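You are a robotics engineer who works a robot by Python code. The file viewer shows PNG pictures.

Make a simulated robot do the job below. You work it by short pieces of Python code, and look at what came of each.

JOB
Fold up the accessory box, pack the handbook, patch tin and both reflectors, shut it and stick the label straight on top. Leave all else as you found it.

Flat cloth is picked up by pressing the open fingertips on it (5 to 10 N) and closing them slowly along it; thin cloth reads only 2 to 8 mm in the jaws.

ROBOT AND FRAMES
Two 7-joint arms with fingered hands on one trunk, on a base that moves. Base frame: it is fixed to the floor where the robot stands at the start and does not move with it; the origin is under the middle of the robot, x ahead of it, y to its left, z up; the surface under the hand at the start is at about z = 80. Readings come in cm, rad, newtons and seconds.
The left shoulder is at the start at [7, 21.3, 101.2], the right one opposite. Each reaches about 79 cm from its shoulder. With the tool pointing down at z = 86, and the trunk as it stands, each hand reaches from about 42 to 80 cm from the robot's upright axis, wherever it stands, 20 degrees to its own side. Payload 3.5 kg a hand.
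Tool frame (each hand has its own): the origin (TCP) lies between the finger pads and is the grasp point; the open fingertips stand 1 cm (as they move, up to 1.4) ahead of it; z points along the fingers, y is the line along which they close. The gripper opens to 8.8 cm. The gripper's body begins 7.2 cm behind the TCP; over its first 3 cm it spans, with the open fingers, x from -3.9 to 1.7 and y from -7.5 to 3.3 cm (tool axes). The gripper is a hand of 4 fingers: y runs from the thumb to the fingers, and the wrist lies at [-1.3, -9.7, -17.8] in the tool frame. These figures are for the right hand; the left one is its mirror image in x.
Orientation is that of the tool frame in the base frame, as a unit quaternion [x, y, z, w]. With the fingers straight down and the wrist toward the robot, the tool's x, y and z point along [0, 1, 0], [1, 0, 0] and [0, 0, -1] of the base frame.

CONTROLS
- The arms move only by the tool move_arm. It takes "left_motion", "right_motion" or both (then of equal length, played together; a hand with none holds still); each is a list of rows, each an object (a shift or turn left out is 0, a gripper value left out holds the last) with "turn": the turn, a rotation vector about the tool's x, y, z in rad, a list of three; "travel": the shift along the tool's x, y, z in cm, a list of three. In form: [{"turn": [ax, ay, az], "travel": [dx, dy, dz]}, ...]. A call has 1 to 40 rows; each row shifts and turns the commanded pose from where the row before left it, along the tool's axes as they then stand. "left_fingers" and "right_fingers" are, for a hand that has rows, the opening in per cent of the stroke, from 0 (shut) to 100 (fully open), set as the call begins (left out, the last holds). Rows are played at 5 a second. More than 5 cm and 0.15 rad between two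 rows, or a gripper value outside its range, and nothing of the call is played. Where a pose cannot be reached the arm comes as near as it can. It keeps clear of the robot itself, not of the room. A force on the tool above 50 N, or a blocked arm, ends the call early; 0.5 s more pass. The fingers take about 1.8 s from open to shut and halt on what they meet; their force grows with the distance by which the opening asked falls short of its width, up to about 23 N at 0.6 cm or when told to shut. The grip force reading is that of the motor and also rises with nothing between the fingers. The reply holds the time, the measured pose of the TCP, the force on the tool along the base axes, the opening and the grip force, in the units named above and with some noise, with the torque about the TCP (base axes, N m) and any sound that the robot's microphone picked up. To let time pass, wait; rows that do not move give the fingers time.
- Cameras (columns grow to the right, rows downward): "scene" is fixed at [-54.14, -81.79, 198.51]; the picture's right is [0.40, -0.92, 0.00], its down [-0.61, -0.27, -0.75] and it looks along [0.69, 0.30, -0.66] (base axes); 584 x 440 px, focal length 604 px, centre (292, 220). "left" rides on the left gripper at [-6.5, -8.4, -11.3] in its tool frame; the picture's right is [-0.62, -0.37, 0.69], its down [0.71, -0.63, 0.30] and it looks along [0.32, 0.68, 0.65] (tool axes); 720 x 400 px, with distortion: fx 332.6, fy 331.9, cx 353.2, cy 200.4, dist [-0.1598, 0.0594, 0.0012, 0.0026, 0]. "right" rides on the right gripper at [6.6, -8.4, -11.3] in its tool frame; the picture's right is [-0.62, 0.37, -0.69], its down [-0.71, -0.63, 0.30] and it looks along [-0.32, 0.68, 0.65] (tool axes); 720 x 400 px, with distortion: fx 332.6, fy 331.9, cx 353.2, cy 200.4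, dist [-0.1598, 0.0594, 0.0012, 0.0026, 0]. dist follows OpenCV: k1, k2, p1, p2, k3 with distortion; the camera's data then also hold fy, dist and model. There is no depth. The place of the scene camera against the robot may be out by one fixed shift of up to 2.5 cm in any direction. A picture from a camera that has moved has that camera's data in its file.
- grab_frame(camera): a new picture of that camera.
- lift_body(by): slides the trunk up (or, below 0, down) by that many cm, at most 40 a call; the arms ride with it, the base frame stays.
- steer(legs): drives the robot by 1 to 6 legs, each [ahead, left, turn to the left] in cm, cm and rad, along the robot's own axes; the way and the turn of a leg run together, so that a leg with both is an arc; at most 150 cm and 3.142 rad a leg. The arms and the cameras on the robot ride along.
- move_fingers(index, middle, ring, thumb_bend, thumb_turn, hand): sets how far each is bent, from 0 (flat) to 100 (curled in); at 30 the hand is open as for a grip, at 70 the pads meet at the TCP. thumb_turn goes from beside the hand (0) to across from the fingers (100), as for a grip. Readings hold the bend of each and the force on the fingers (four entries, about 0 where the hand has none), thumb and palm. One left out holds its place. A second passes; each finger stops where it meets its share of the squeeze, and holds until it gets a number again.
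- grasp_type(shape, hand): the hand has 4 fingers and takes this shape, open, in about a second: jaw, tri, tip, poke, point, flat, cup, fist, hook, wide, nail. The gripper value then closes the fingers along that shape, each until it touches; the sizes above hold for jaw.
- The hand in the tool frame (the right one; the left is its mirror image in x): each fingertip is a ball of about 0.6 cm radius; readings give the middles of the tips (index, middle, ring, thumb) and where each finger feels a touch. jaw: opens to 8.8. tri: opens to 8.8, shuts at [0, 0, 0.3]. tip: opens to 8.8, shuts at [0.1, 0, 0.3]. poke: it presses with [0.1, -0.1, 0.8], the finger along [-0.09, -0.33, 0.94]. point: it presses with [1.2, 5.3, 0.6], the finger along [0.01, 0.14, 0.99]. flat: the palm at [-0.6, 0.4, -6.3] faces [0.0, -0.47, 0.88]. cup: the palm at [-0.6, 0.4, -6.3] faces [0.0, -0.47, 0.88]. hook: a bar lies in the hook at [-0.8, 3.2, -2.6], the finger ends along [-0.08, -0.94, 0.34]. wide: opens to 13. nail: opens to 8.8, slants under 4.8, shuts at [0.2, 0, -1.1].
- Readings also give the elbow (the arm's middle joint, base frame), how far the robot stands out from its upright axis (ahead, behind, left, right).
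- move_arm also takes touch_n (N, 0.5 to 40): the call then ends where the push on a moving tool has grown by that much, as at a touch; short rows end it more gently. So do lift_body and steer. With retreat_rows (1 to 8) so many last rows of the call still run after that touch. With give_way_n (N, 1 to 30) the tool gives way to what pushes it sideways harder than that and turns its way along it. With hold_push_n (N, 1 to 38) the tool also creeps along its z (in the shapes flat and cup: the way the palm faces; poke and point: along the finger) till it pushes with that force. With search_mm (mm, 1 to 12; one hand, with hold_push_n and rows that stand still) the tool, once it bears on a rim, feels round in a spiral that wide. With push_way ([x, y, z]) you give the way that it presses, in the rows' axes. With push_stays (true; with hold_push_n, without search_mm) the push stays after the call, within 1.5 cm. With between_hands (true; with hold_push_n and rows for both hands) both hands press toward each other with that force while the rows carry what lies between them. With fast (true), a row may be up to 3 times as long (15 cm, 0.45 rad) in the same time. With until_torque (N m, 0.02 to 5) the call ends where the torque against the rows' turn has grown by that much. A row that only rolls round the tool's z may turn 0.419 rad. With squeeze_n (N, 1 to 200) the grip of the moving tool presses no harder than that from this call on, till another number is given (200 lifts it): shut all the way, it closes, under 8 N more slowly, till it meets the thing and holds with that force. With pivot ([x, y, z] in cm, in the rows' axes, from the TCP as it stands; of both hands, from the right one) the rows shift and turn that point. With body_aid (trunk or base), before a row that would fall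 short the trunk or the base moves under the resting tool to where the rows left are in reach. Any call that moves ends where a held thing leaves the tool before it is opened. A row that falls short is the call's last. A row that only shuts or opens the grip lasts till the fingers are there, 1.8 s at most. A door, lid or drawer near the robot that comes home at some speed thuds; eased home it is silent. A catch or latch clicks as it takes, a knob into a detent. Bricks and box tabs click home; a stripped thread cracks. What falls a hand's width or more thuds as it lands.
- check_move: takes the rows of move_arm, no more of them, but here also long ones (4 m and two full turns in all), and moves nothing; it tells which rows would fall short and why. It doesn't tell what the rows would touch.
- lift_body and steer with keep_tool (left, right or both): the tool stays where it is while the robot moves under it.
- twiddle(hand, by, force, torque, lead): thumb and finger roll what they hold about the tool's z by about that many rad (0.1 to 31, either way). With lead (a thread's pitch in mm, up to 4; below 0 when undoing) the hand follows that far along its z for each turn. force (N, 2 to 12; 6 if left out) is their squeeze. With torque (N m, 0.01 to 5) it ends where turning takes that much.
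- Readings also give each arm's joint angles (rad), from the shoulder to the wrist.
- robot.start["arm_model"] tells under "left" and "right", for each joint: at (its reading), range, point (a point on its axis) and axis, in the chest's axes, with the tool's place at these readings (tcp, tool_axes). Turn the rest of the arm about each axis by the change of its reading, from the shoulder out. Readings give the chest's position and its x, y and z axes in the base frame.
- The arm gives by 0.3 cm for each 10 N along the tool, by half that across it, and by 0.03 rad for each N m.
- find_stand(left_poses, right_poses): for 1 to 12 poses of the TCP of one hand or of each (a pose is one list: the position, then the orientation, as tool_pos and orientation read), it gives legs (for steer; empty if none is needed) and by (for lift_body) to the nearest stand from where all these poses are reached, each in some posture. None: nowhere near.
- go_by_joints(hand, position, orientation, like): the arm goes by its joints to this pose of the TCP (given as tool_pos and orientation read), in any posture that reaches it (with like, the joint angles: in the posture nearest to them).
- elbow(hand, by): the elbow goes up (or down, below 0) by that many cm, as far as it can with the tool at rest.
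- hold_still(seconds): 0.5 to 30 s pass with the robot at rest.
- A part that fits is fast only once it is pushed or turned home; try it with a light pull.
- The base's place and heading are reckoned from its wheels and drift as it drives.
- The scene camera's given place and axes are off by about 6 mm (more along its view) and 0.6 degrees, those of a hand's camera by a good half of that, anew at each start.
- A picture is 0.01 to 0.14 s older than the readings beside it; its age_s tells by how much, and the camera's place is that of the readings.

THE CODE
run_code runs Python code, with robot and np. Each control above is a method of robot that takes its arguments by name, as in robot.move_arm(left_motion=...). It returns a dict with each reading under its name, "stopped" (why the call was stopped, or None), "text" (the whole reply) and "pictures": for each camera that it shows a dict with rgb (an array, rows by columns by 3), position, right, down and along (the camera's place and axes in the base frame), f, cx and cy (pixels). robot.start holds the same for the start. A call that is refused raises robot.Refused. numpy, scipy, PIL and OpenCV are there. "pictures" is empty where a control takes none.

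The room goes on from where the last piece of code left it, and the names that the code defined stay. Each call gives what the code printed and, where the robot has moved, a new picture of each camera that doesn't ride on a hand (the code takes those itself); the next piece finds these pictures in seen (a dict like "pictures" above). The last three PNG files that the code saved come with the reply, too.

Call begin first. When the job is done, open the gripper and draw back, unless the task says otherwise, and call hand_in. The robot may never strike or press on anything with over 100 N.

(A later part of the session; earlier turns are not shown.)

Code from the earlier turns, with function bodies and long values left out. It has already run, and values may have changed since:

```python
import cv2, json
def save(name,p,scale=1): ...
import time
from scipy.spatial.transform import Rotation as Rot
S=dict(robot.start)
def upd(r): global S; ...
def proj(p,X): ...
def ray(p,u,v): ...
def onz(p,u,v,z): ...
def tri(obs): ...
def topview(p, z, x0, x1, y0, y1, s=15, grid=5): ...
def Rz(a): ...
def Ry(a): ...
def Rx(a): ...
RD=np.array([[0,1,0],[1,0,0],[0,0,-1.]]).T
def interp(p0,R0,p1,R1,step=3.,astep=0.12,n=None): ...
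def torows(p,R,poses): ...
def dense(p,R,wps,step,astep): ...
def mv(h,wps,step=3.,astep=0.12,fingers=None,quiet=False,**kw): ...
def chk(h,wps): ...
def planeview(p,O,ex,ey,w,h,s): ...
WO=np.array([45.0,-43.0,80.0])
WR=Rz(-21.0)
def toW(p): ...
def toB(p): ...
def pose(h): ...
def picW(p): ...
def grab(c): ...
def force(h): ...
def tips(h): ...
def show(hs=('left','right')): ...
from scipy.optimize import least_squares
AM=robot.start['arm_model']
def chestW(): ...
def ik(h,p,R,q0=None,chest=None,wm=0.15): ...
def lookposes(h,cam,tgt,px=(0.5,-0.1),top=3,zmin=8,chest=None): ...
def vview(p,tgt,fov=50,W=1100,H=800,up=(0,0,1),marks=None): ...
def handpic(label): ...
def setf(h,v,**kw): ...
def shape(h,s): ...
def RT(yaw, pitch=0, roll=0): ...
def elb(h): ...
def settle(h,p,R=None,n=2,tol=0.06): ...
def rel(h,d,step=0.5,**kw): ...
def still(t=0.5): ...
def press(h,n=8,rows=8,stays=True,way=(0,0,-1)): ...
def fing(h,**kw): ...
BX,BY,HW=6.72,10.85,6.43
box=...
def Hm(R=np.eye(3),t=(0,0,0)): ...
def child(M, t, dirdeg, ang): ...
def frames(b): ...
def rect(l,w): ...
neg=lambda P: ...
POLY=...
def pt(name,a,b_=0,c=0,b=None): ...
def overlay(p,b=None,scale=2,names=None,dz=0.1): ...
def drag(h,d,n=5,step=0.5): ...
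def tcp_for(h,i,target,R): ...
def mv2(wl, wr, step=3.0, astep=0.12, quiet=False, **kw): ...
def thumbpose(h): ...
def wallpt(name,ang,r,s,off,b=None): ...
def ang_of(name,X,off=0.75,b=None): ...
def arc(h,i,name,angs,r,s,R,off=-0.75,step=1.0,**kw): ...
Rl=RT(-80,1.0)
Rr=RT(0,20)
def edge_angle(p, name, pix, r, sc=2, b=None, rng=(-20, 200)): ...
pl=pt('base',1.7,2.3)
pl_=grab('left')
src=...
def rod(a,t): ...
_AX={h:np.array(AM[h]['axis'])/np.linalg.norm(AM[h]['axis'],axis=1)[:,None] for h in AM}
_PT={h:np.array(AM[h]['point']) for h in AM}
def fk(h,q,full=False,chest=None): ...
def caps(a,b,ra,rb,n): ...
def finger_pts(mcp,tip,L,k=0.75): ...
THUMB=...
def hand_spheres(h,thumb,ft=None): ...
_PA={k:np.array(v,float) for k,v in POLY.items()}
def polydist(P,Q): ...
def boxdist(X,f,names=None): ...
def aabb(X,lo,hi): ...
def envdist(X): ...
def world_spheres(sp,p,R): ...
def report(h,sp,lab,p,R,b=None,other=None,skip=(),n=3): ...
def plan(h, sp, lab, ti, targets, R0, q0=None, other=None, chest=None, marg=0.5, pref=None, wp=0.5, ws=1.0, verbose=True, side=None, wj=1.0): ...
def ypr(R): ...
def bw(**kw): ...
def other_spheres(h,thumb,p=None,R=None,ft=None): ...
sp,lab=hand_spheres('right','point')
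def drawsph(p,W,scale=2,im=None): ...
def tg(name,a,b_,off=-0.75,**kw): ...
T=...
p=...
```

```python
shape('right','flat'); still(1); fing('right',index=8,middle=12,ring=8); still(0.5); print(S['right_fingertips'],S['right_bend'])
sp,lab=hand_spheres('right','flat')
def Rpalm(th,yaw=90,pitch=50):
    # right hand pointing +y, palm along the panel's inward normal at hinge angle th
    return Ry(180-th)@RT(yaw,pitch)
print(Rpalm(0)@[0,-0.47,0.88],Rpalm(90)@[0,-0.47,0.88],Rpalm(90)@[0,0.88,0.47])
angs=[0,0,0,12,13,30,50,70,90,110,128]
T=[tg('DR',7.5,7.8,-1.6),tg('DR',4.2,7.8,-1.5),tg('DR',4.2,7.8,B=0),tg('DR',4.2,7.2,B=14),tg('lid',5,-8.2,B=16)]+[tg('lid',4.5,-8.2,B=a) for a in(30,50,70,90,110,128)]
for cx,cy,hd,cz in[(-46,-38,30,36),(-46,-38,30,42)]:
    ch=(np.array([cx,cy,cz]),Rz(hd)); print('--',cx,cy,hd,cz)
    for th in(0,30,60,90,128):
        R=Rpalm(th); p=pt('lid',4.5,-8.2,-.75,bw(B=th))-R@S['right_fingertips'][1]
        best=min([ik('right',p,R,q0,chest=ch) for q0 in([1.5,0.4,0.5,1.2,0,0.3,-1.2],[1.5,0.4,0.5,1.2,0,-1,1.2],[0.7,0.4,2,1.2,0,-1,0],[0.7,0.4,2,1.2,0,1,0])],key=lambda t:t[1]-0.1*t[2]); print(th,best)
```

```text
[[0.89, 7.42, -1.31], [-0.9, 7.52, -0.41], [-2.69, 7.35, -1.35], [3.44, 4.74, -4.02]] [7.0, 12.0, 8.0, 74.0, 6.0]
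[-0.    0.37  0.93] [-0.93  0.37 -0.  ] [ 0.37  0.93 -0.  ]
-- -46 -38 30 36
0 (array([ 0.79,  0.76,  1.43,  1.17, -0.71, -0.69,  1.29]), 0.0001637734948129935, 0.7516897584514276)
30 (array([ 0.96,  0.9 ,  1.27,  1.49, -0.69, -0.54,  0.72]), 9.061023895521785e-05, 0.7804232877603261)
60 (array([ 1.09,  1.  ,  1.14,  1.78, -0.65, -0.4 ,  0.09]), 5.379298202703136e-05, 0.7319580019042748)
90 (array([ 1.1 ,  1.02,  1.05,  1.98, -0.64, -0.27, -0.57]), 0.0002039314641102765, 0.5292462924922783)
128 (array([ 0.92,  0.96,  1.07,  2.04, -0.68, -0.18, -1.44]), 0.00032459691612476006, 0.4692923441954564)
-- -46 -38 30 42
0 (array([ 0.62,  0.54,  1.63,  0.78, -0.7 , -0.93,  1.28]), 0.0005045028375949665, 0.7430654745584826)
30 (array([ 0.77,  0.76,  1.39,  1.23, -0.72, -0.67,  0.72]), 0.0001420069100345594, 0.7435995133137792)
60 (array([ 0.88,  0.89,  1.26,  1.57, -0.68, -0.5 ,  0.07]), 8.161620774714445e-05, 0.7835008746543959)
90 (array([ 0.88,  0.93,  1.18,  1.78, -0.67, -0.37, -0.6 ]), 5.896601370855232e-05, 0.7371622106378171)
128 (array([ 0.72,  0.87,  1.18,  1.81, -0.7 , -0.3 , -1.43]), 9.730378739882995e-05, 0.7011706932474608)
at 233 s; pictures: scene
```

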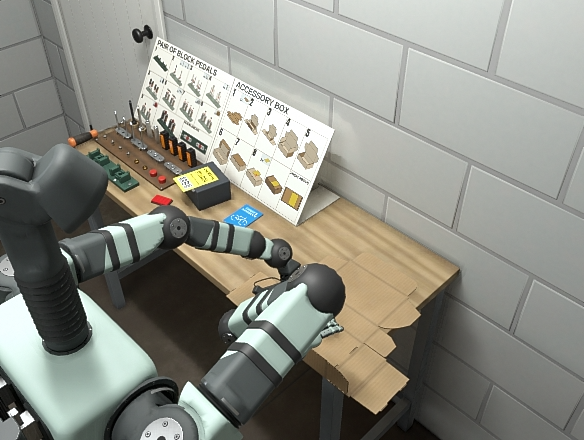

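```python
angs=[0,0,0,14,16,30,50,70,90,110,128]
ch=(np.array([-46,-38,38]),Rz(30))
prefs=[Rpalm(a,90,22) for a in angs]
out=plan('right',sp,lab,1,T,prefs[0],q0=[0.79,0.76,1.43,1.17,-0.71,-0.69,1.29],chest=ch,pref=prefs,wp=3,ws=0.3)
for o,R in zip(out,prefs): print(o[2],np.degrees(np.linalg.norm(Rot.from_matrix(R.T@o[1]).as_rotvec())),o[0]+o[1]@[-1.3,-9.7,-17.8],fk('right',o[2],True,ch)[2][3])
for p,R in[(pt('base',0,2,1),RT(-70)),(pt('base',0,21,1),RT(-20))]: print(ik('left',p,R,chest=ch))
```

```text
0 tip [ 10.17 -27.67  -1.45] err 0.00 ypr [  88.  -33. -180.] jm 0.28 t2/DR 2.7 t0/DR 2.7 f1/DR 2.8
1 tip [ 10.2  -24.37  -1.35] err 0.00 ypr [  87.  -32. -179.] jm 0.28 f1/DR 1.4 t2/DR 1.5 t0/DR 1.5
2 tip [ 10.2  -24.37  -0.6 ] err 0.00 ypr [  88.  -31. -180.] jm 0.28 f1/DR 0.7 t2/DR 0.7 t0/DR 0.7
3 tip [  9.38 -24.36   2.72] err 0.00 ypr [ 82. -25. 166.] jm 0.30 t2/DR 0.8 f1/DR 0.8 t0/DR 0.8
4 tip [  7.23 -18.59   2.58] err 0.02 ypr [109. -43. 178.] jm 0.28 t2/lid 0.2 t2/DR 0.2 th/DR 0.4
5 tip [  5.87 -18.57   4.97] err 0.00 ypr [ 79. -20. 148.] jm 0.33 t2/lid 0.8 f1/lid 0.8 t0/lid 0.8
6 tip [  3.63 -18.55   8.04] err 0.00 ypr [ 74. -12. 129.] jm 0.38 t2/lid 0.8 t0/lid 0.8 f1/lid 0.9
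7 tip [  0.48 -18.52  10.16] err 0.00 ypr [ 75.  -3. 111.] jm 0.42 t2/lid 0.8 f1/lid 0.9 t0/lid 0.9
8 tip [ -3.22 -18.48  11.08] err 0.00 ypr [77.  6. 97.] jm 0.29 t2/lid 0.7 f1/lid 0.9 t0/lid 1.0
9 tip [ -7.   -18.44  10.68] err 0.00 ypr [80. 17. 83.] jm 0.30 t2/lid 0.6 f1/lid 0.9 t0/lid 1.2
10 tip [-10.1  -18.41   9.22] err 0.02 ypr [79. 24. 66.] jm 0.38 t2/lid 0.5 f1/lid 0.8 f1/DR 1.1
[ 0.54  0.44  2.29  0.33  0.07 -1.62  0.67] 10.83479213168614 [  8.72 -51.5   -6.84] [-10.54 -54.15  15.34]
[ 0.56  0.38  2.28  0.33  0.   -1.56  0.71] 10.843119625944835 [  8.52 -48.17  -6.79] [-10.76 -52.44  15.13]
[ 0.56  0.38  2.28  0.33  0.01 -1.58  0.71] 9.637608079030644 [  8.88 -48.09  -6.47] [-10.56 -52.42  15.3 ]
[ 0.59  0.38  2.27  0.33 -0.03 -1.7   0.56] 4.684100121259042 [ 10.01 -47.45  -5.39] [-10.08 -52.11  15.72]
[ 0.85  0.37  1.82  0.32  0.01 -1.61  0.89] 30.883399736755955 [ 15.55 -41.59   1.71] [ -6.54 -49.03  19.78]
[ 0.65  0.34  2.11  0.42 -0.17 -1.68  0.41] 0.898812691888603 [ 10.4  -41.15  -3.33] [ -9.82 -50.12  16.12]
[ 0.65  0.42  1.96  0.6  -0.68 -1.63  0.57] 2.1840667501079234 [ 11.24 -40.66   0.8 ] [ -9.31 -52.22  16.41]
[ 0.73  0.49  1.74  0.73 -0.93 -1.59  0.47] 7.588664628681712 [ 11.39 -39.63   4.29] [ -7.74 -53.44  17.99]
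[ 0.88  0.57  1.35  0.89 -1.17 -1.39  0.31] 12.957608236893796 [  9.68 -38.83   6.75] [ -5.53 -54.62  20.77]
[ 1.09  0.6   0.92  1.11 -1.17 -1.14 -0.14] 19.600683094020557 [  7.   -38.24   7.37] [ -3.17 -54.85  24.67]
[ 1.36  0.59  0.48  1.45 -1.09 -0.74 -0.71] 18.922291583265242 [  2.25 -39.52   8.35] [ -0.99 -54.09  30.23]
(array([ 1.82,  0.29,  0.41,  1.55, -0.16, -0.5 , -1.8 ]), 0.00010310559628176619, 0.6906022996938976)
(array([ 1.83,  0.55,  0.26,  1.4 , -0.25, -0.26, -1.29]), 3.491962544894228e-05, 0.9546675196063925)
at 233 s; pictures: none, as the robot has not moved
```

```python
ch=(np.array([-40,-46,33]),Rz(42))
out=plan('right',sp,lab,1,T,prefs[0],q0=[0.79,0.76,1.43,1.17,-0.71,-0.69,1.29],chest=ch,pref=prefs,wp=3,ws=0.3)
for o,R in zip(out,prefs): print(o[2],np.degrees(np.linalg.norm(Rot.from_matrix(R.T@o[1]).as_rotvec())),fk('right',o[2],True,ch)[2][3])
for p,R in[(pt('base',0,2,1),RT(-70)),(pt('base',0,21,1),RT(-20))]: print(ik('left',p,R,chest=ch))
mv('right',[([-22,-42,20],RT(-50))])
p=grab('right'); save('a.png',p,2); save('b.png',topview(p,-80,-100,50,-170,0,6,20))
```

```text
0 tip [ 10.17 -27.67  -1.45] err 0.00 ypr [  89.  -25. -180.] jm 0.29 t0/DR 2.7 t2/DR 2.7 f1/DR 2.8
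1 tip [ 10.2  -24.37  -1.35] err 0.00 ypr [  89.  -24. -180.] jm 0.30 f1/DR 1.5 t2/DR 1.5 t0/DR 1.6
2 tip [ 10.2  -24.37  -0.6 ] err 0.00 ypr [  90.  -23. -180.] jm 0.30 f1/DR 0.8 t2/DR 0.8 t0/DR 0.8
3 tip [  9.38 -24.36   2.72] err 0.00 ypr [ 85. -21. 165.] jm 0.30 t0/DR 0.8 t2/DR 0.8 f1/DR 0.8
4 tip [  7.23 -18.59   2.58] err 0.02 ypr [114. -45. 171.] jm 0.35 t2/DR 0.4 t2/lid 0.4 f2/env 0.4
5 tip [  5.87 -18.57   4.97] err 0.00 ypr [ 80. -18. 149.] jm 0.30 f2/env 0.8 t2/lid 0.8 t0/lid 0.8
6 tip [  3.63 -18.55   8.04] err 0.00 ypr [ 76. -11. 130.] jm 0.31 t2/lid 0.8 f1/lid 0.9 t0/lid 0.9
7 tip [  0.48 -18.52  10.16] err 0.01 ypr [ 73.  -3. 113.] jm 0.42 t2/lid 0.8 f1/lid 0.9 t0/lid 0.9
8 tip [ -3.22 -18.48  11.08] err 0.00 ypr [70.  4. 95.] jm 0.62 t2/lid 0.7 f1/lid 0.9 t0/lid 0.9
9 tip [ -7.   -18.44  10.68] err 0.00 ypr [70.  8. 72.] jm 0.44 t2/lid 0.8 f1/lid 0.8 t0/lid 0.9
10 tip [-10.1  -18.41   9.22] err 0.00 ypr [73. 14. 55.] jm 0.29 t2/lid 0.8 f1/lid 0.8 t0/lid 0.9
[ 0.19  0.54  2.27  0.85 -1.1  -1.25  1.5 ] 3.440081917231269 [ -6.7  -62.45   7.51]
[ 0.27  0.45  2.27  0.76 -1.07 -1.28  1.48] 2.216504635253229 [ -6.76 -59.19   7.02]
[ 0.27  0.45  2.27  0.76 -1.1  -1.28  1.52] 1.242955246280018 [ -6.66 -59.11   7.07]
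[ 0.32  0.54  2.16  0.86 -1.17 -1.29  1.38] 0.5924340503515528 [ -4.59 -60.29   8.42]
[ 0.85  0.64  1.44  0.78 -1.12 -1.19  1.75] 35.44702781309052 [  3.49 -55.91  16.12]
[ 0.53  0.59  1.77  0.97 -1.17 -1.09  1.05] 1.6408633034029994 [ -1.07 -58.5   10.97]
[ 0.73  0.73  1.48  1.17 -1.15 -1.    0.69] 4.347684384642817 [  2.66 -59.67  15.1 ]
[ 0.99  0.83  1.16  1.41 -1.05 -0.9   0.25] 7.594811208620693 [  5.72 -60.27  20.16]
[ 1.32  0.91  0.82  1.73 -0.84 -0.68 -0.27] 6.997087025687674 [  7.83 -60.97  26.35]
[ 1.61  0.97  0.66  2.07 -0.51 -0.33 -0.74] 1.2262201802420978 [  8.36 -62.34  31.53]
[ 1.66  0.92  0.61  2.22 -0.42 -0.06 -1.06] 1.5780957922285723 [  8.58 -61.11  32.52]
(array([ 1.93,  0.22,  0.36,  1.46, -0.23, -0.75, -1.84]), 0.00014688769803031585, 0.6258805287548656)
(array([ 1.82,  0.45,  0.31,  1.12, -0.29, -0.6 , -1.29]), 4.051439501228623e-05, 0.8506463961732895)
  right p [-22.14 -42.22  20.33] F [-0.72  0.47  0.7 ] w 3.05 ff [0.0, 0.1, 0.0, 0.1, 0.0, 0.0] j [2.44 0.52 0.49 2.16 1.13 0.19 0.65]
at 238 s; pictures: scene, a.png, b.png
```

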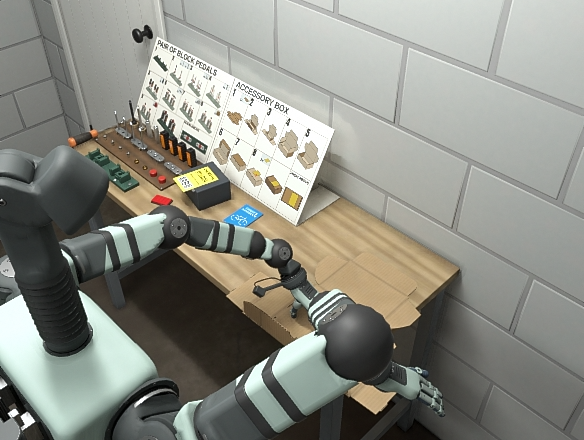

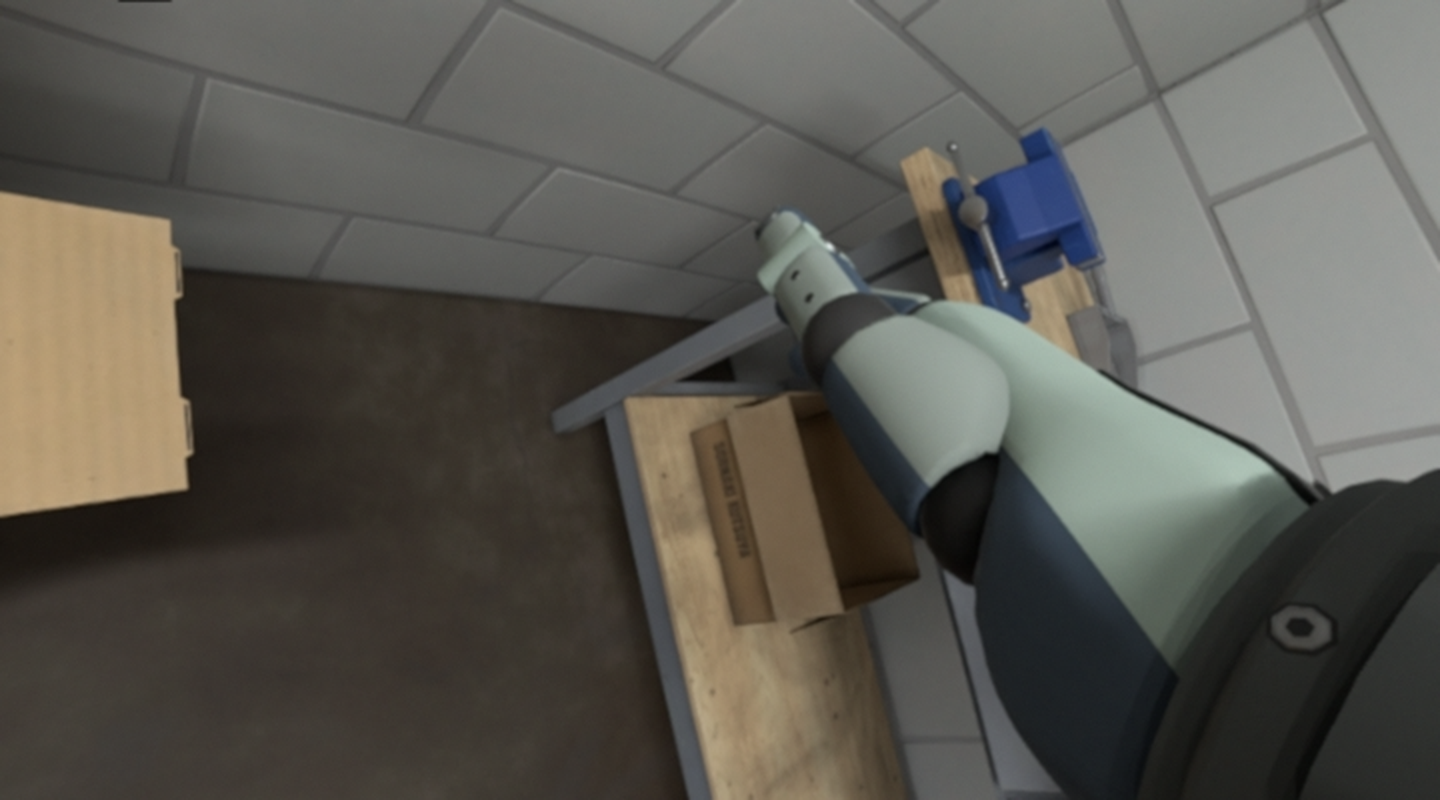

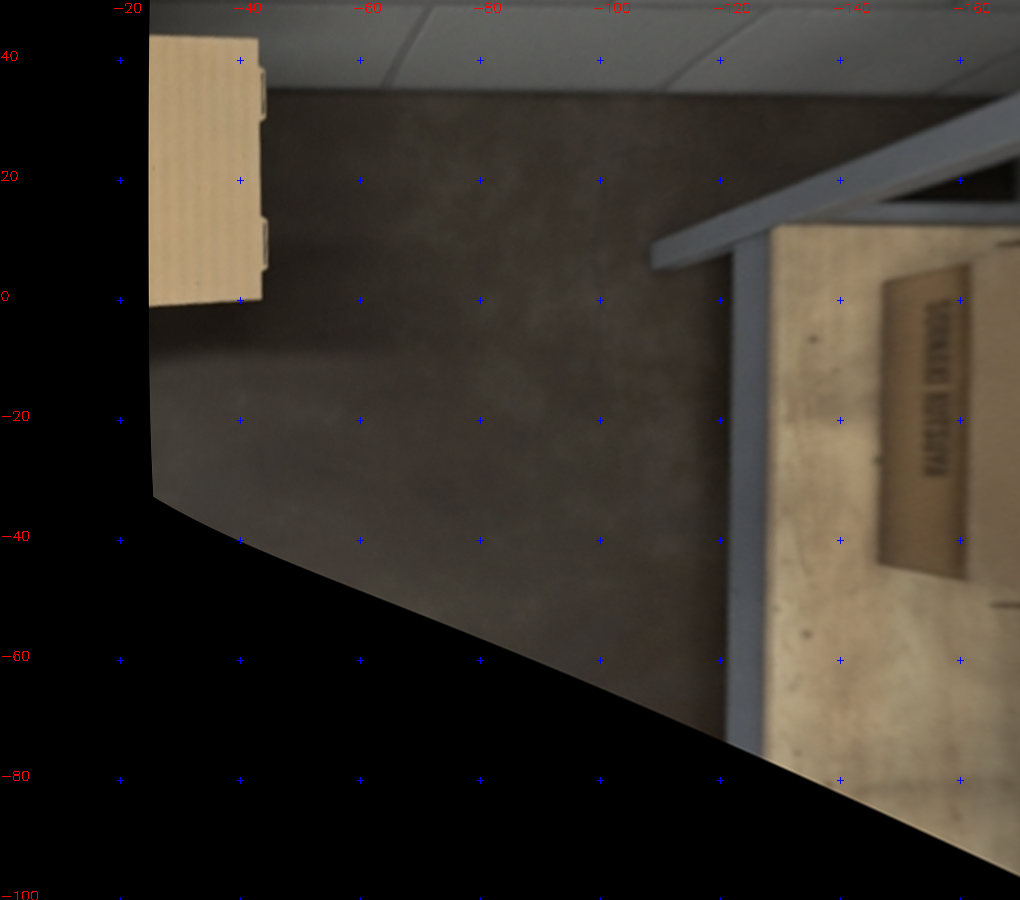

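```python
rel('left',[0,0,3],step=1.5,quiet=True)
mv('left',[([-9,-6,14],Rl),([-20,4,24],RT(-40))])
mv('right',[([-24,-36,24],RT(10))])
def robW():
    x,y,h=S['robot x, y, heading']; p=toW([x,y,80]); return p[0],p[1],np.degrees(h)+21
def drive(*pts):
    for X,Y,H in pts:
        x,y,h=robW(); d=Rz(-h)@[X-x,Y-y,0]; dh=np.radians(H-h); legs=[]
        if np.hypot(d[0],d[1])>0.4: legs.append([float(d[0]),float(d[1]),0])
        if abs(dh)>0.01: legs.append([0,0,float(dh)])
        if legs:
            r=upd(robot.steer(legs=legs))
            if r['stopped']: print('STOP',r['stopped']); break
    print('rob',np.array(robW()),'chest',chestW()[0])
print(robW())
drive((-68,-46,42),(-40.3,-46.3,42)); show()
save('b.png',overlay(grab('right'))); save('c.png',overlay(grab('left')))
```

```text
left p [-19.99   4.12  23.81] F [-0.34 -0.24 -0.5 ] w 8.06 ff [0.0, 0.0, 0.0, 0.0, 0.0, 0.1] j [ 2.56  0.49  0.3   2.1   0.1  -0.05 -0.86]
  right p [-24.22 -36.12  24.03] F [0.41 0.05 0.  ] w 3.05 ff [0.1, 0.0, 0.0, 0.1, 0.0, 0.1] j [ 2.68  0.95  0.43  2.33  0.73  0.22 -0.61]
(np.float64(-68.10324403894634), np.float64(-10.771455397100206), np.float64(0.14433625723803445))
rob [-39.82 -46.97  42.26] chest [-39.52 -46.4   41.97]
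  left p [-13.97  -3.28  23.82] F [ 0.54 -0.01 -0.9 ] w 8.06 ff [0.1, 0.0, 0.0, 0.0, 0.1, 0.0] j [ 2.55  0.48  0.3   2.09  0.09 -0.04 -0.87]
  right p [  9.57 -35.93  23.98] F [ 0.24  1.06 -0.6 ] w 3.05 ff [0.1, 0.0, 0.1, 0.0, 0.0, 0.0] j [ 2.68  0.95  0.43  2.33  0.73  0.22 -0.61]
at 255 s; pictures: scene, b.png, c.png
```

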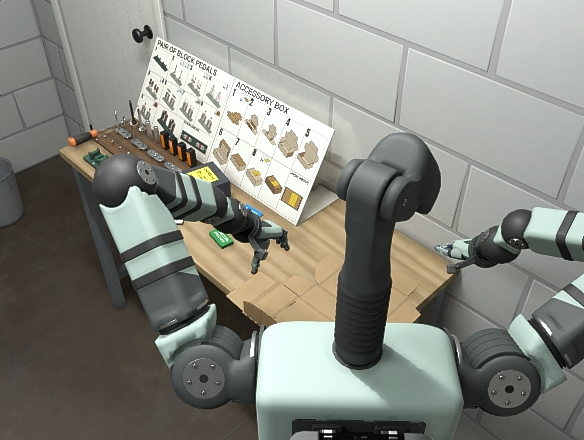

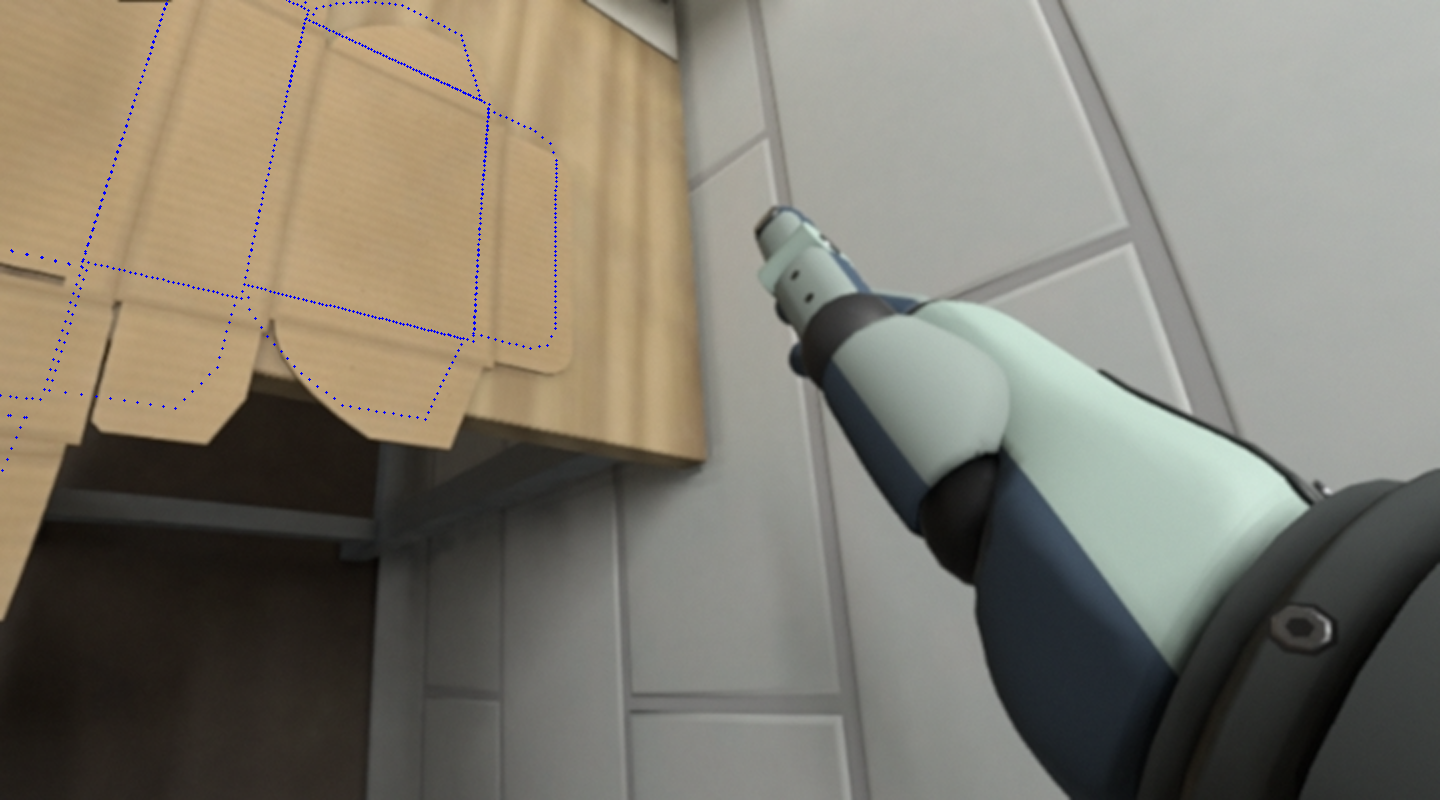

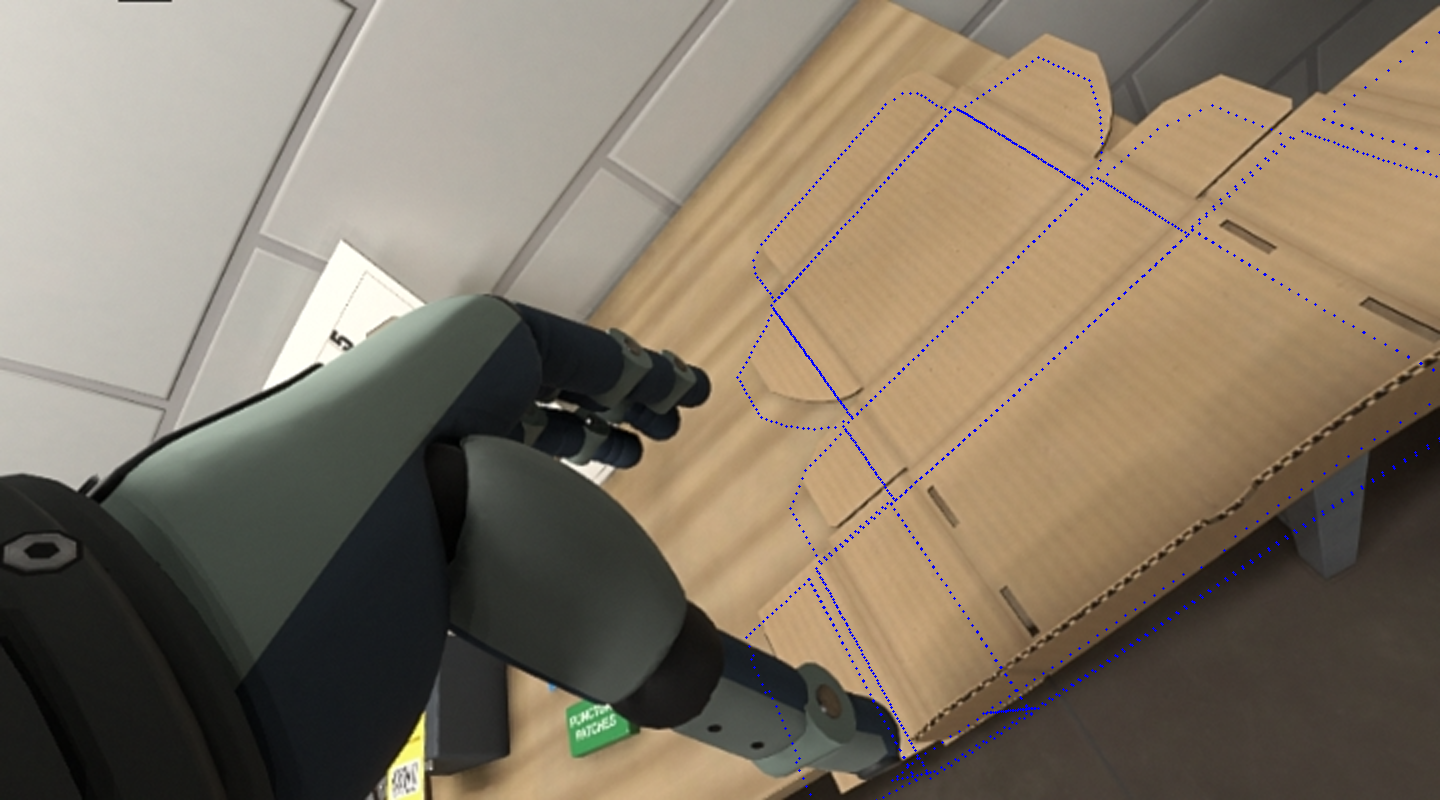

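```python
def fitbox(obs,free=('x','y','yaw'),b=None,sc=2,dz=0.1):
    b=dict(box if b is None else b); b['c']=b['c'].copy()
    def setp(v):
        for k,x in zip(free,v):
            if k in 'xyz': b['c']['xyz'.index(k)]=x
            else: b[k]=x
    def res(v):
        setp(v); f=frames(b)
        return np.concatenate([proj(p,(f[n]@[a,c,dz,1])[:3])[0]-(np.array([u,w])+.5)/sc+.5 for p,n,a,c,u,w in obs])
    s=least_squares(res,[b['c']['xyz'.index(k)] if k in 'xyz' else b[k] for k in free]); setp(s.x)
    print(dict(zip(free,np.round(s.x,2))),'res',np.round(s.fun.reshape(-1,2),1).tolist()); return b
def rereg(bfit):
    # move the work frame so that the fitted box lies where 'box' says
    global WO,WR
    dR=Rz(bfit['yaw']-box['yaw']); c=bfit['c'].copy(); c[2]=box['c'][2]
    WO=WO+WR@(c-dR@box['c']); WR=WR@dR
def robW():
    x,y,h=S['robot x, y, heading']; p=toW([x,y,80]); return p[0],p[1],np.degrees(h-np.arctan2(WR[1,0],WR[0,0]))
pl_=grab('left');pr_=grab('right')
bf=fitbox([(pl_,'base',3.5,-10.2,1248,236),(pl_,'base',3.5,10.2,943,507),(pl_,'base',-3.5,10.2,1019,611),(pl_,'DR',5.55,10.2,1047,34),(pl_,'BR',6.25,4.6,1221,75),
 (pr_,'DR',5.55,10.2,451,448),(pr_,'DR',5.55,5.6,370,437),(pr_,'BR',6.25,4.6,208,443)])
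rereg(bf); print(robW())
r=upd(robot.lift_body(by=-8))
save('b.png',overlay(grab('right'))); save('c.png',overlay(grab('left')))
```

```text
{'x': np.float64(-9.48), 'y': np.float64(-12.06), 'yaw': np.float64(0.12)} res [[-2.0, -2.1], [-0.2, -0.8], [0.6, -1.1], [-2.6, -0.5], [-2.1, -2.0], [-2.4, -1.0], [-2.7, -0.9], [-2.5, 0.8]]
(np.float64(-41.3814196503781), np.float64(-44.72914211875421), np.float64(41.53571578959214))
at 260 s; pictures: scene, b.png, c.png
```

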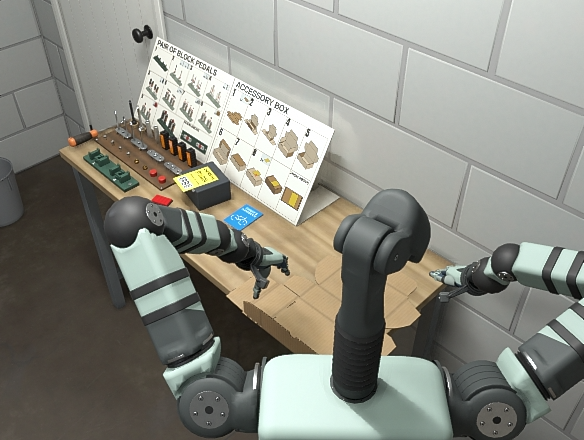

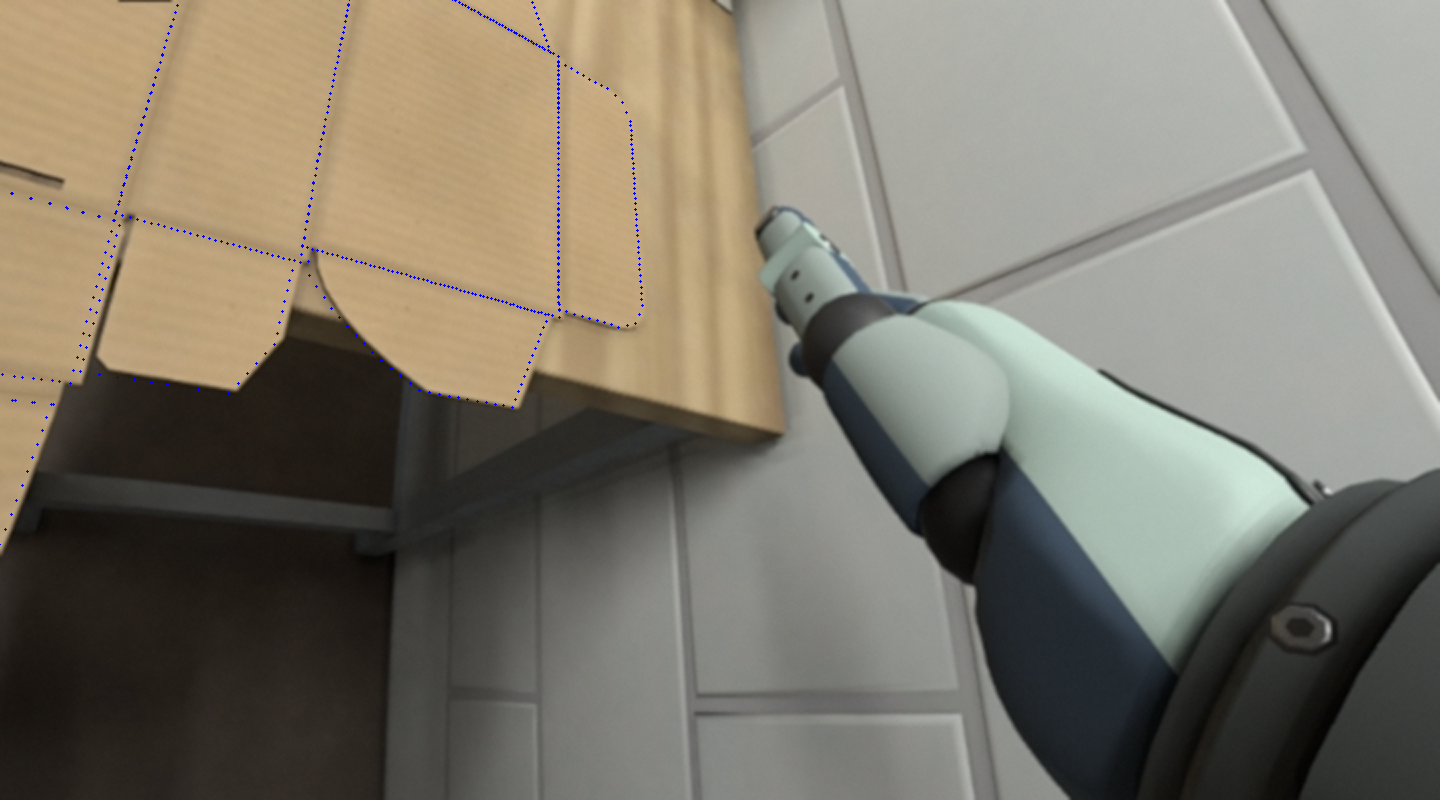

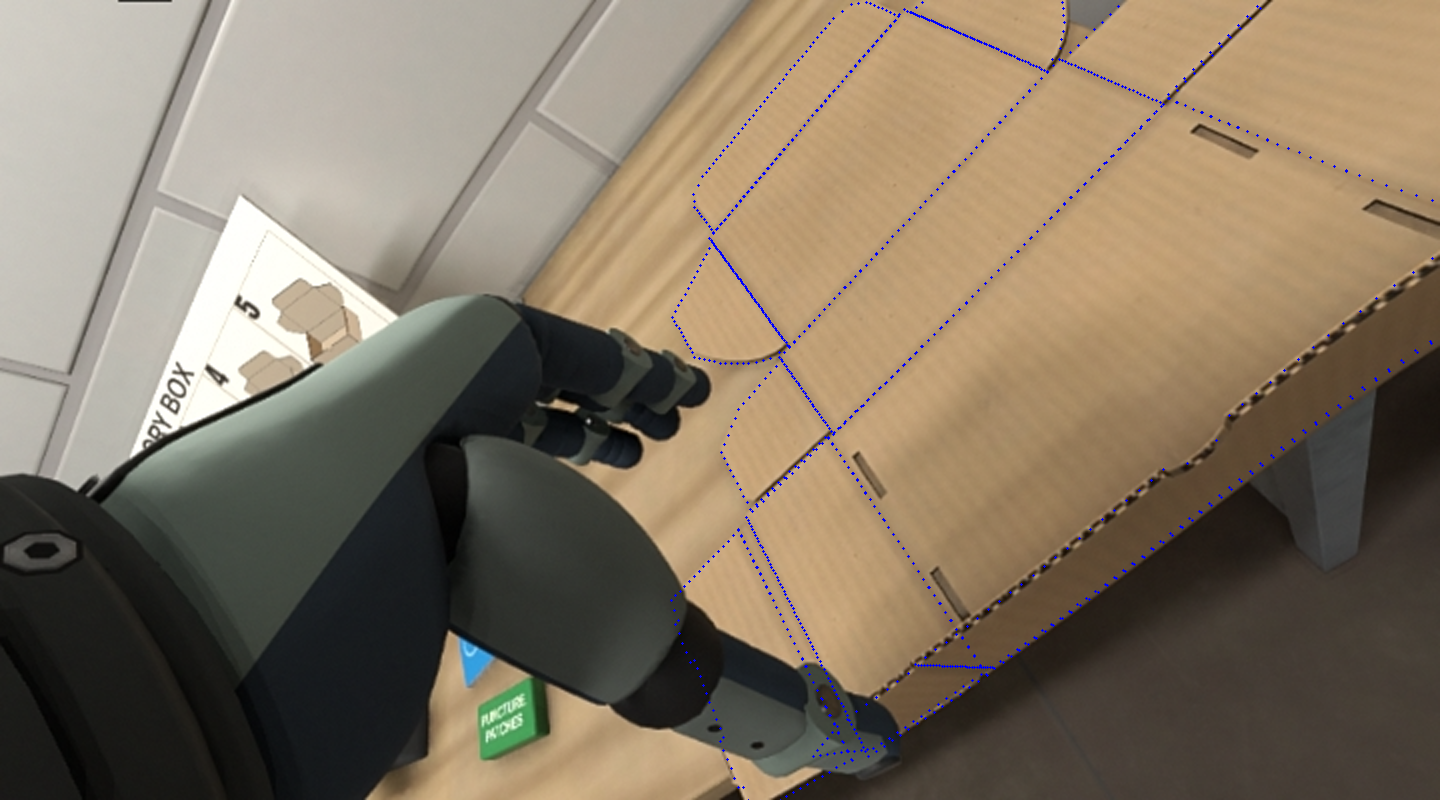

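```python
spl,labl=hand_spheres('left','jaw')
Rl=RT(-62,1.0); pl=pt('base',-0.6,1.0); pl[2]=1.1
for B in(0,80,90,100): print(B,report('left',spl,labl,pl,Rl,bw(B=B,lid=8),skip=('t0','t1','t2','t3','f0','f1','f2'),n=4))
print(chk('left',[([pl[0],pl[1],10],Rl),(pl,Rl)]))
def rp(T,R,i=1,h='right'): return (tcp_for(h,i,T,R),R)
pre=[rp([10,-31,12],Rpalm(128,90,22)),rp([10,-31,8],Rpalm(90,90,22)),rp([10,-31,3],Rpalm(45,90,22)),rp([10,-31,-1.5],Rpalm(0,90,22))]
path=[rp(tg('DR',4.2,7.8,-1.5)[0],Rpalm(0,90,22))]+[rp(tg('DR',3.8,7.5,B=a)[0],Rpalm(a,90,22)) for a in(0,14,28)]+[rp(tg('lid',4.5,-8.2,B=a)[0],Rpalm(a,90,22)) for a in(30,50,70,90,110,128)]
print(chk('right',pre+path))
```

```text
0 th/base 0.7 th/env 0.9 th/F 2.9 palm/F 3.8
80 th/base 0.7 th/env 0.9 th/F 2.9 palm/F 3.8
90 th/base 0.7 th/env 0.9 palm/lid 2.6 th/F 2.9
100 th/base 0.7 th/env 0.9 palm/lid 1.0 wrist/T 1.4
every row is in reach
left fingertips at the last pose, as now bent (base frame): [[31.6, -54.4, 80.8], [33.0, -54.4, 80.8], [34.4, -54.2, 81.1], [30.7, -44.5, 80.8]]
right hand would fall short: row 8, 9, 10, 11, 12, 13, 14 (row 8: joint 3, 5 at its end (1 is at the shoulder); short by 0.9 cm and 0.052 rad; another posture of the arm reaches the last pose; with body_aid the robot looks for a place from which the rows are in reach)
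right fingertips at the last pose, as now bent (base frame): [[28.9, -59.0, 91.1], [29.5, -58.8, 89.2], [31.0, -59.8, 88.2], [27.3, -62.2, 94.0]]
at 262 s; pictures: scene
```

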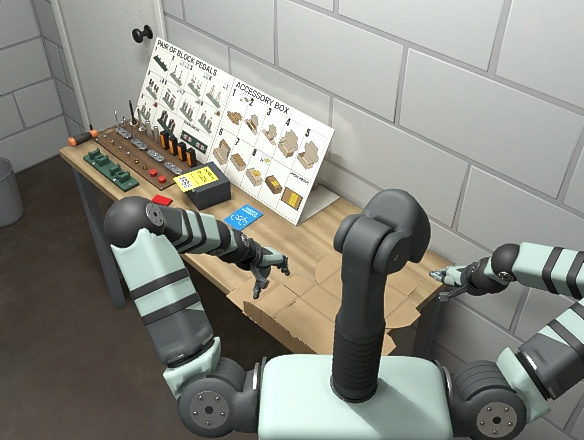

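```python
def mkpath(roll0,yaw0,yaw1,pit=22):
    def Rf(a):
        w=a/128; return Rpalm(a+roll0*(1-w),yaw0+(yaw1-yaw0)*w,pit)
    pre=[rp([10,-31,12],Rf(128)),rp([10,-31,8],Rf(90)),rp([10,-31,3],Rf(45)),rp([10,-31,-1.5],Rf(0))]
    path=[rp(tg('DR',4.2,7.8,-1.5)[0],Rf(0))]+[rp(tg('DR',3.8,7.5,B=a)[0],Rf(a)) for a in(0,14,28)]+[rp(tg('lid',4.5,-8.2,B=a)[0],Rf(a)) for a in(30,50,70,90,110,128)]
    return pre,path,Rf
for v in[(0,100,90),(20,90,90),(20,105,80),(30,105,70),(0,110,70),(20,115,90)]:
    pre,path,Rf=mkpath(*v); print(v,chk('right',pre+path).split('\n')[0][:170])
    print('   ',[report('right',sp,lab,p,R,bw(B=a),skip=('t1',),n=1) for (p,R),a in zip(path,[0,0,14,28,30,50,70,90,110,128])])
```

```text
(0, 100, 90) right hand would fall short: row 7, 8, 9, 10, 11, 12, 13, 14 (row 7: joint 3, 5 at its end (1 is at the shoulder); short by 2.8 cm and 0.175 rad; another posture of the a
    ['t2/env 1.5', 't0/DR 0.8', 't0/DR 0.8', 't0/DR 0.8', 'f2/env 0.5', 't0/lid 0.8', 't0/lid 0.8', 't0/lid 0.8', 't0/lid 0.8', 't0/lid 0.8']
(20, 90, 90) every row is in reach
    ['t0/DR 0.9', 't0/DR 0.2', 't0/DR 0.2', 't0/DR 0.3', 't0/lid 0.3', 't0/lid 0.4', 't0/lid 0.5', 't0/lid 0.6', 't0/lid 0.7', 't0/lid 0.8']
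(20, 105, 80) right hand would fall short: row 10, 11, 12, 13, 14 (row 10: joint 3, 5 at its end (1 is at the shoulder); short by 3.8 cm and 0.297 rad; another posture of the arm reach
    ['t0/DR 1.0', 't0/DR 0.2', 't0/DR 0.3', 't0/DR 0.3', 't0/lid 0.3', 't0/lid 0.4', 't0/lid 0.5', 't0/lid 0.6', 't0/lid 0.7', 't0/lid 0.8']
(30, 105, 70) every row is in reach
    ['t0/DR 0.7', 't0/DR -0.1', 't0/DR -0.0', 't0/DR 0.1', 't0/lid 0.1', 't0/lid 0.2', 't0/lid 0.4', 't0/lid 0.5', 't0/lid 0.7', 't0/lid 0.8']
(0, 110, 70) every row is in reach
    ['t2/env 1.1', 't2/env 0.7', 't0/DR 0.8', 't0/DR 0.8', 'f2/env 0.3', 't0/lid 0.8', 't0/lid 0.8', 't0/lid 0.8', 't0/lid 0.8', 't0/lid 0.8']
(20, 115, 90) right hand would fall short: row 4, 5, 6, 7, 8, 9, 10, 11, 12, 13, 14 (row 4: the arm would meet the robot's body; short by 0.9 cm and 0.209 rad; another posture of the a
    ['t2/env 1.0', 't0/DR 0.3', 't0/DR 0.3', 't0/DR 0.4', 'f2/env -0.3', 't0/lid 0.5', 't0/lid 0.6', 't0/lid 0.6', 't0/lid 0.7', 't0/lid 0.8']
at 265 s; pictures: scene
```

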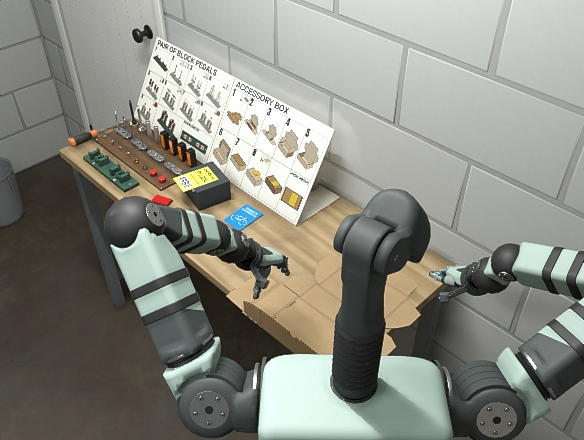

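```python
pre,path,Rf=mkpath(25,90,85); t=chk('right',pre+path).split('\n')[0]; print(t)
assert t.startswith('every')
shape('left','jaw')
mv('left',[([pl[0],pl[1],10],Rl)]); mv('left',[([pl[0],pl[1],1.6],Rl)],step=1.5)
press('left',16,rows=10); print(tips('left'))
mv('right',pre); print(elb('right'))
mv('right',path[:1],step=1); print(tips('right'))
save('b.png',overlay(grab('right'))); save('c.png',overlay(grab('left')))
```

```text
every row is in reach
  left p [-11.26  -8.95   9.84] F [-0.29  0.21 -0.2 ] w 8.06 ff [0.0, 0.0, 0.1, 0.1, 0.1, 0.0] j [ 2.18  0.27  0.36  1.7  -0.26 -0.66 -1.62]
  left p [-11.27  -9.3    1.84] F [ 0.22 -0.02 -0.5 ] w 8.06 ff [0.0, 0.1, 0.0, 0.0, 0.1, 0.1] j [ 1.97  0.22  0.33  1.61 -0.3  -0.56 -1.71]
  left p [-11.23  -9.21   1.04] F [-4.62  3.84 17.9 ] w 8.12 ff [0.0, 10.0, 0.0, 0.0, 7.1, 0.0] j [ 1.94  0.22  0.33  1.58 -0.31 -0.55 -1.72]
[[ -9.5  -13.74   0.9 ]
 [ -8.12 -13.3    0.82]
 [ -6.96 -12.59   1.26]
 [-13.49  -4.83   0.8 ]]
  right p [  9.67 -37.74   1.78] F [ 0.18  0.39 -0.5 ] w 3.05 ff [0.1, 0.0, 0.1, 0.1, 0.0, 0.1] j [ 0.26  0.61  2.47  0.71 -0.25 -1.7   0.51]
[ -5.4  -61.83  10.05]
  right p [  9.76 -31.18   1.91] F [ 0.7  -0.17 -0.2 ] w 3.05 ff [0.1, 0.1, 0.1, 0.0, 0.0, 0.0] j [ 0.39  0.51  2.37  0.63 -0.24 -1.62  0.48]
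[[ 12.25 -24.8   -1.36]
 [ 10.29 -24.37  -1.39]
 [  9.01 -24.89  -2.87]
 [ 15.2  -28.31  -1.64]]
at 284 s; pictures: scene, b.png, c.png
```

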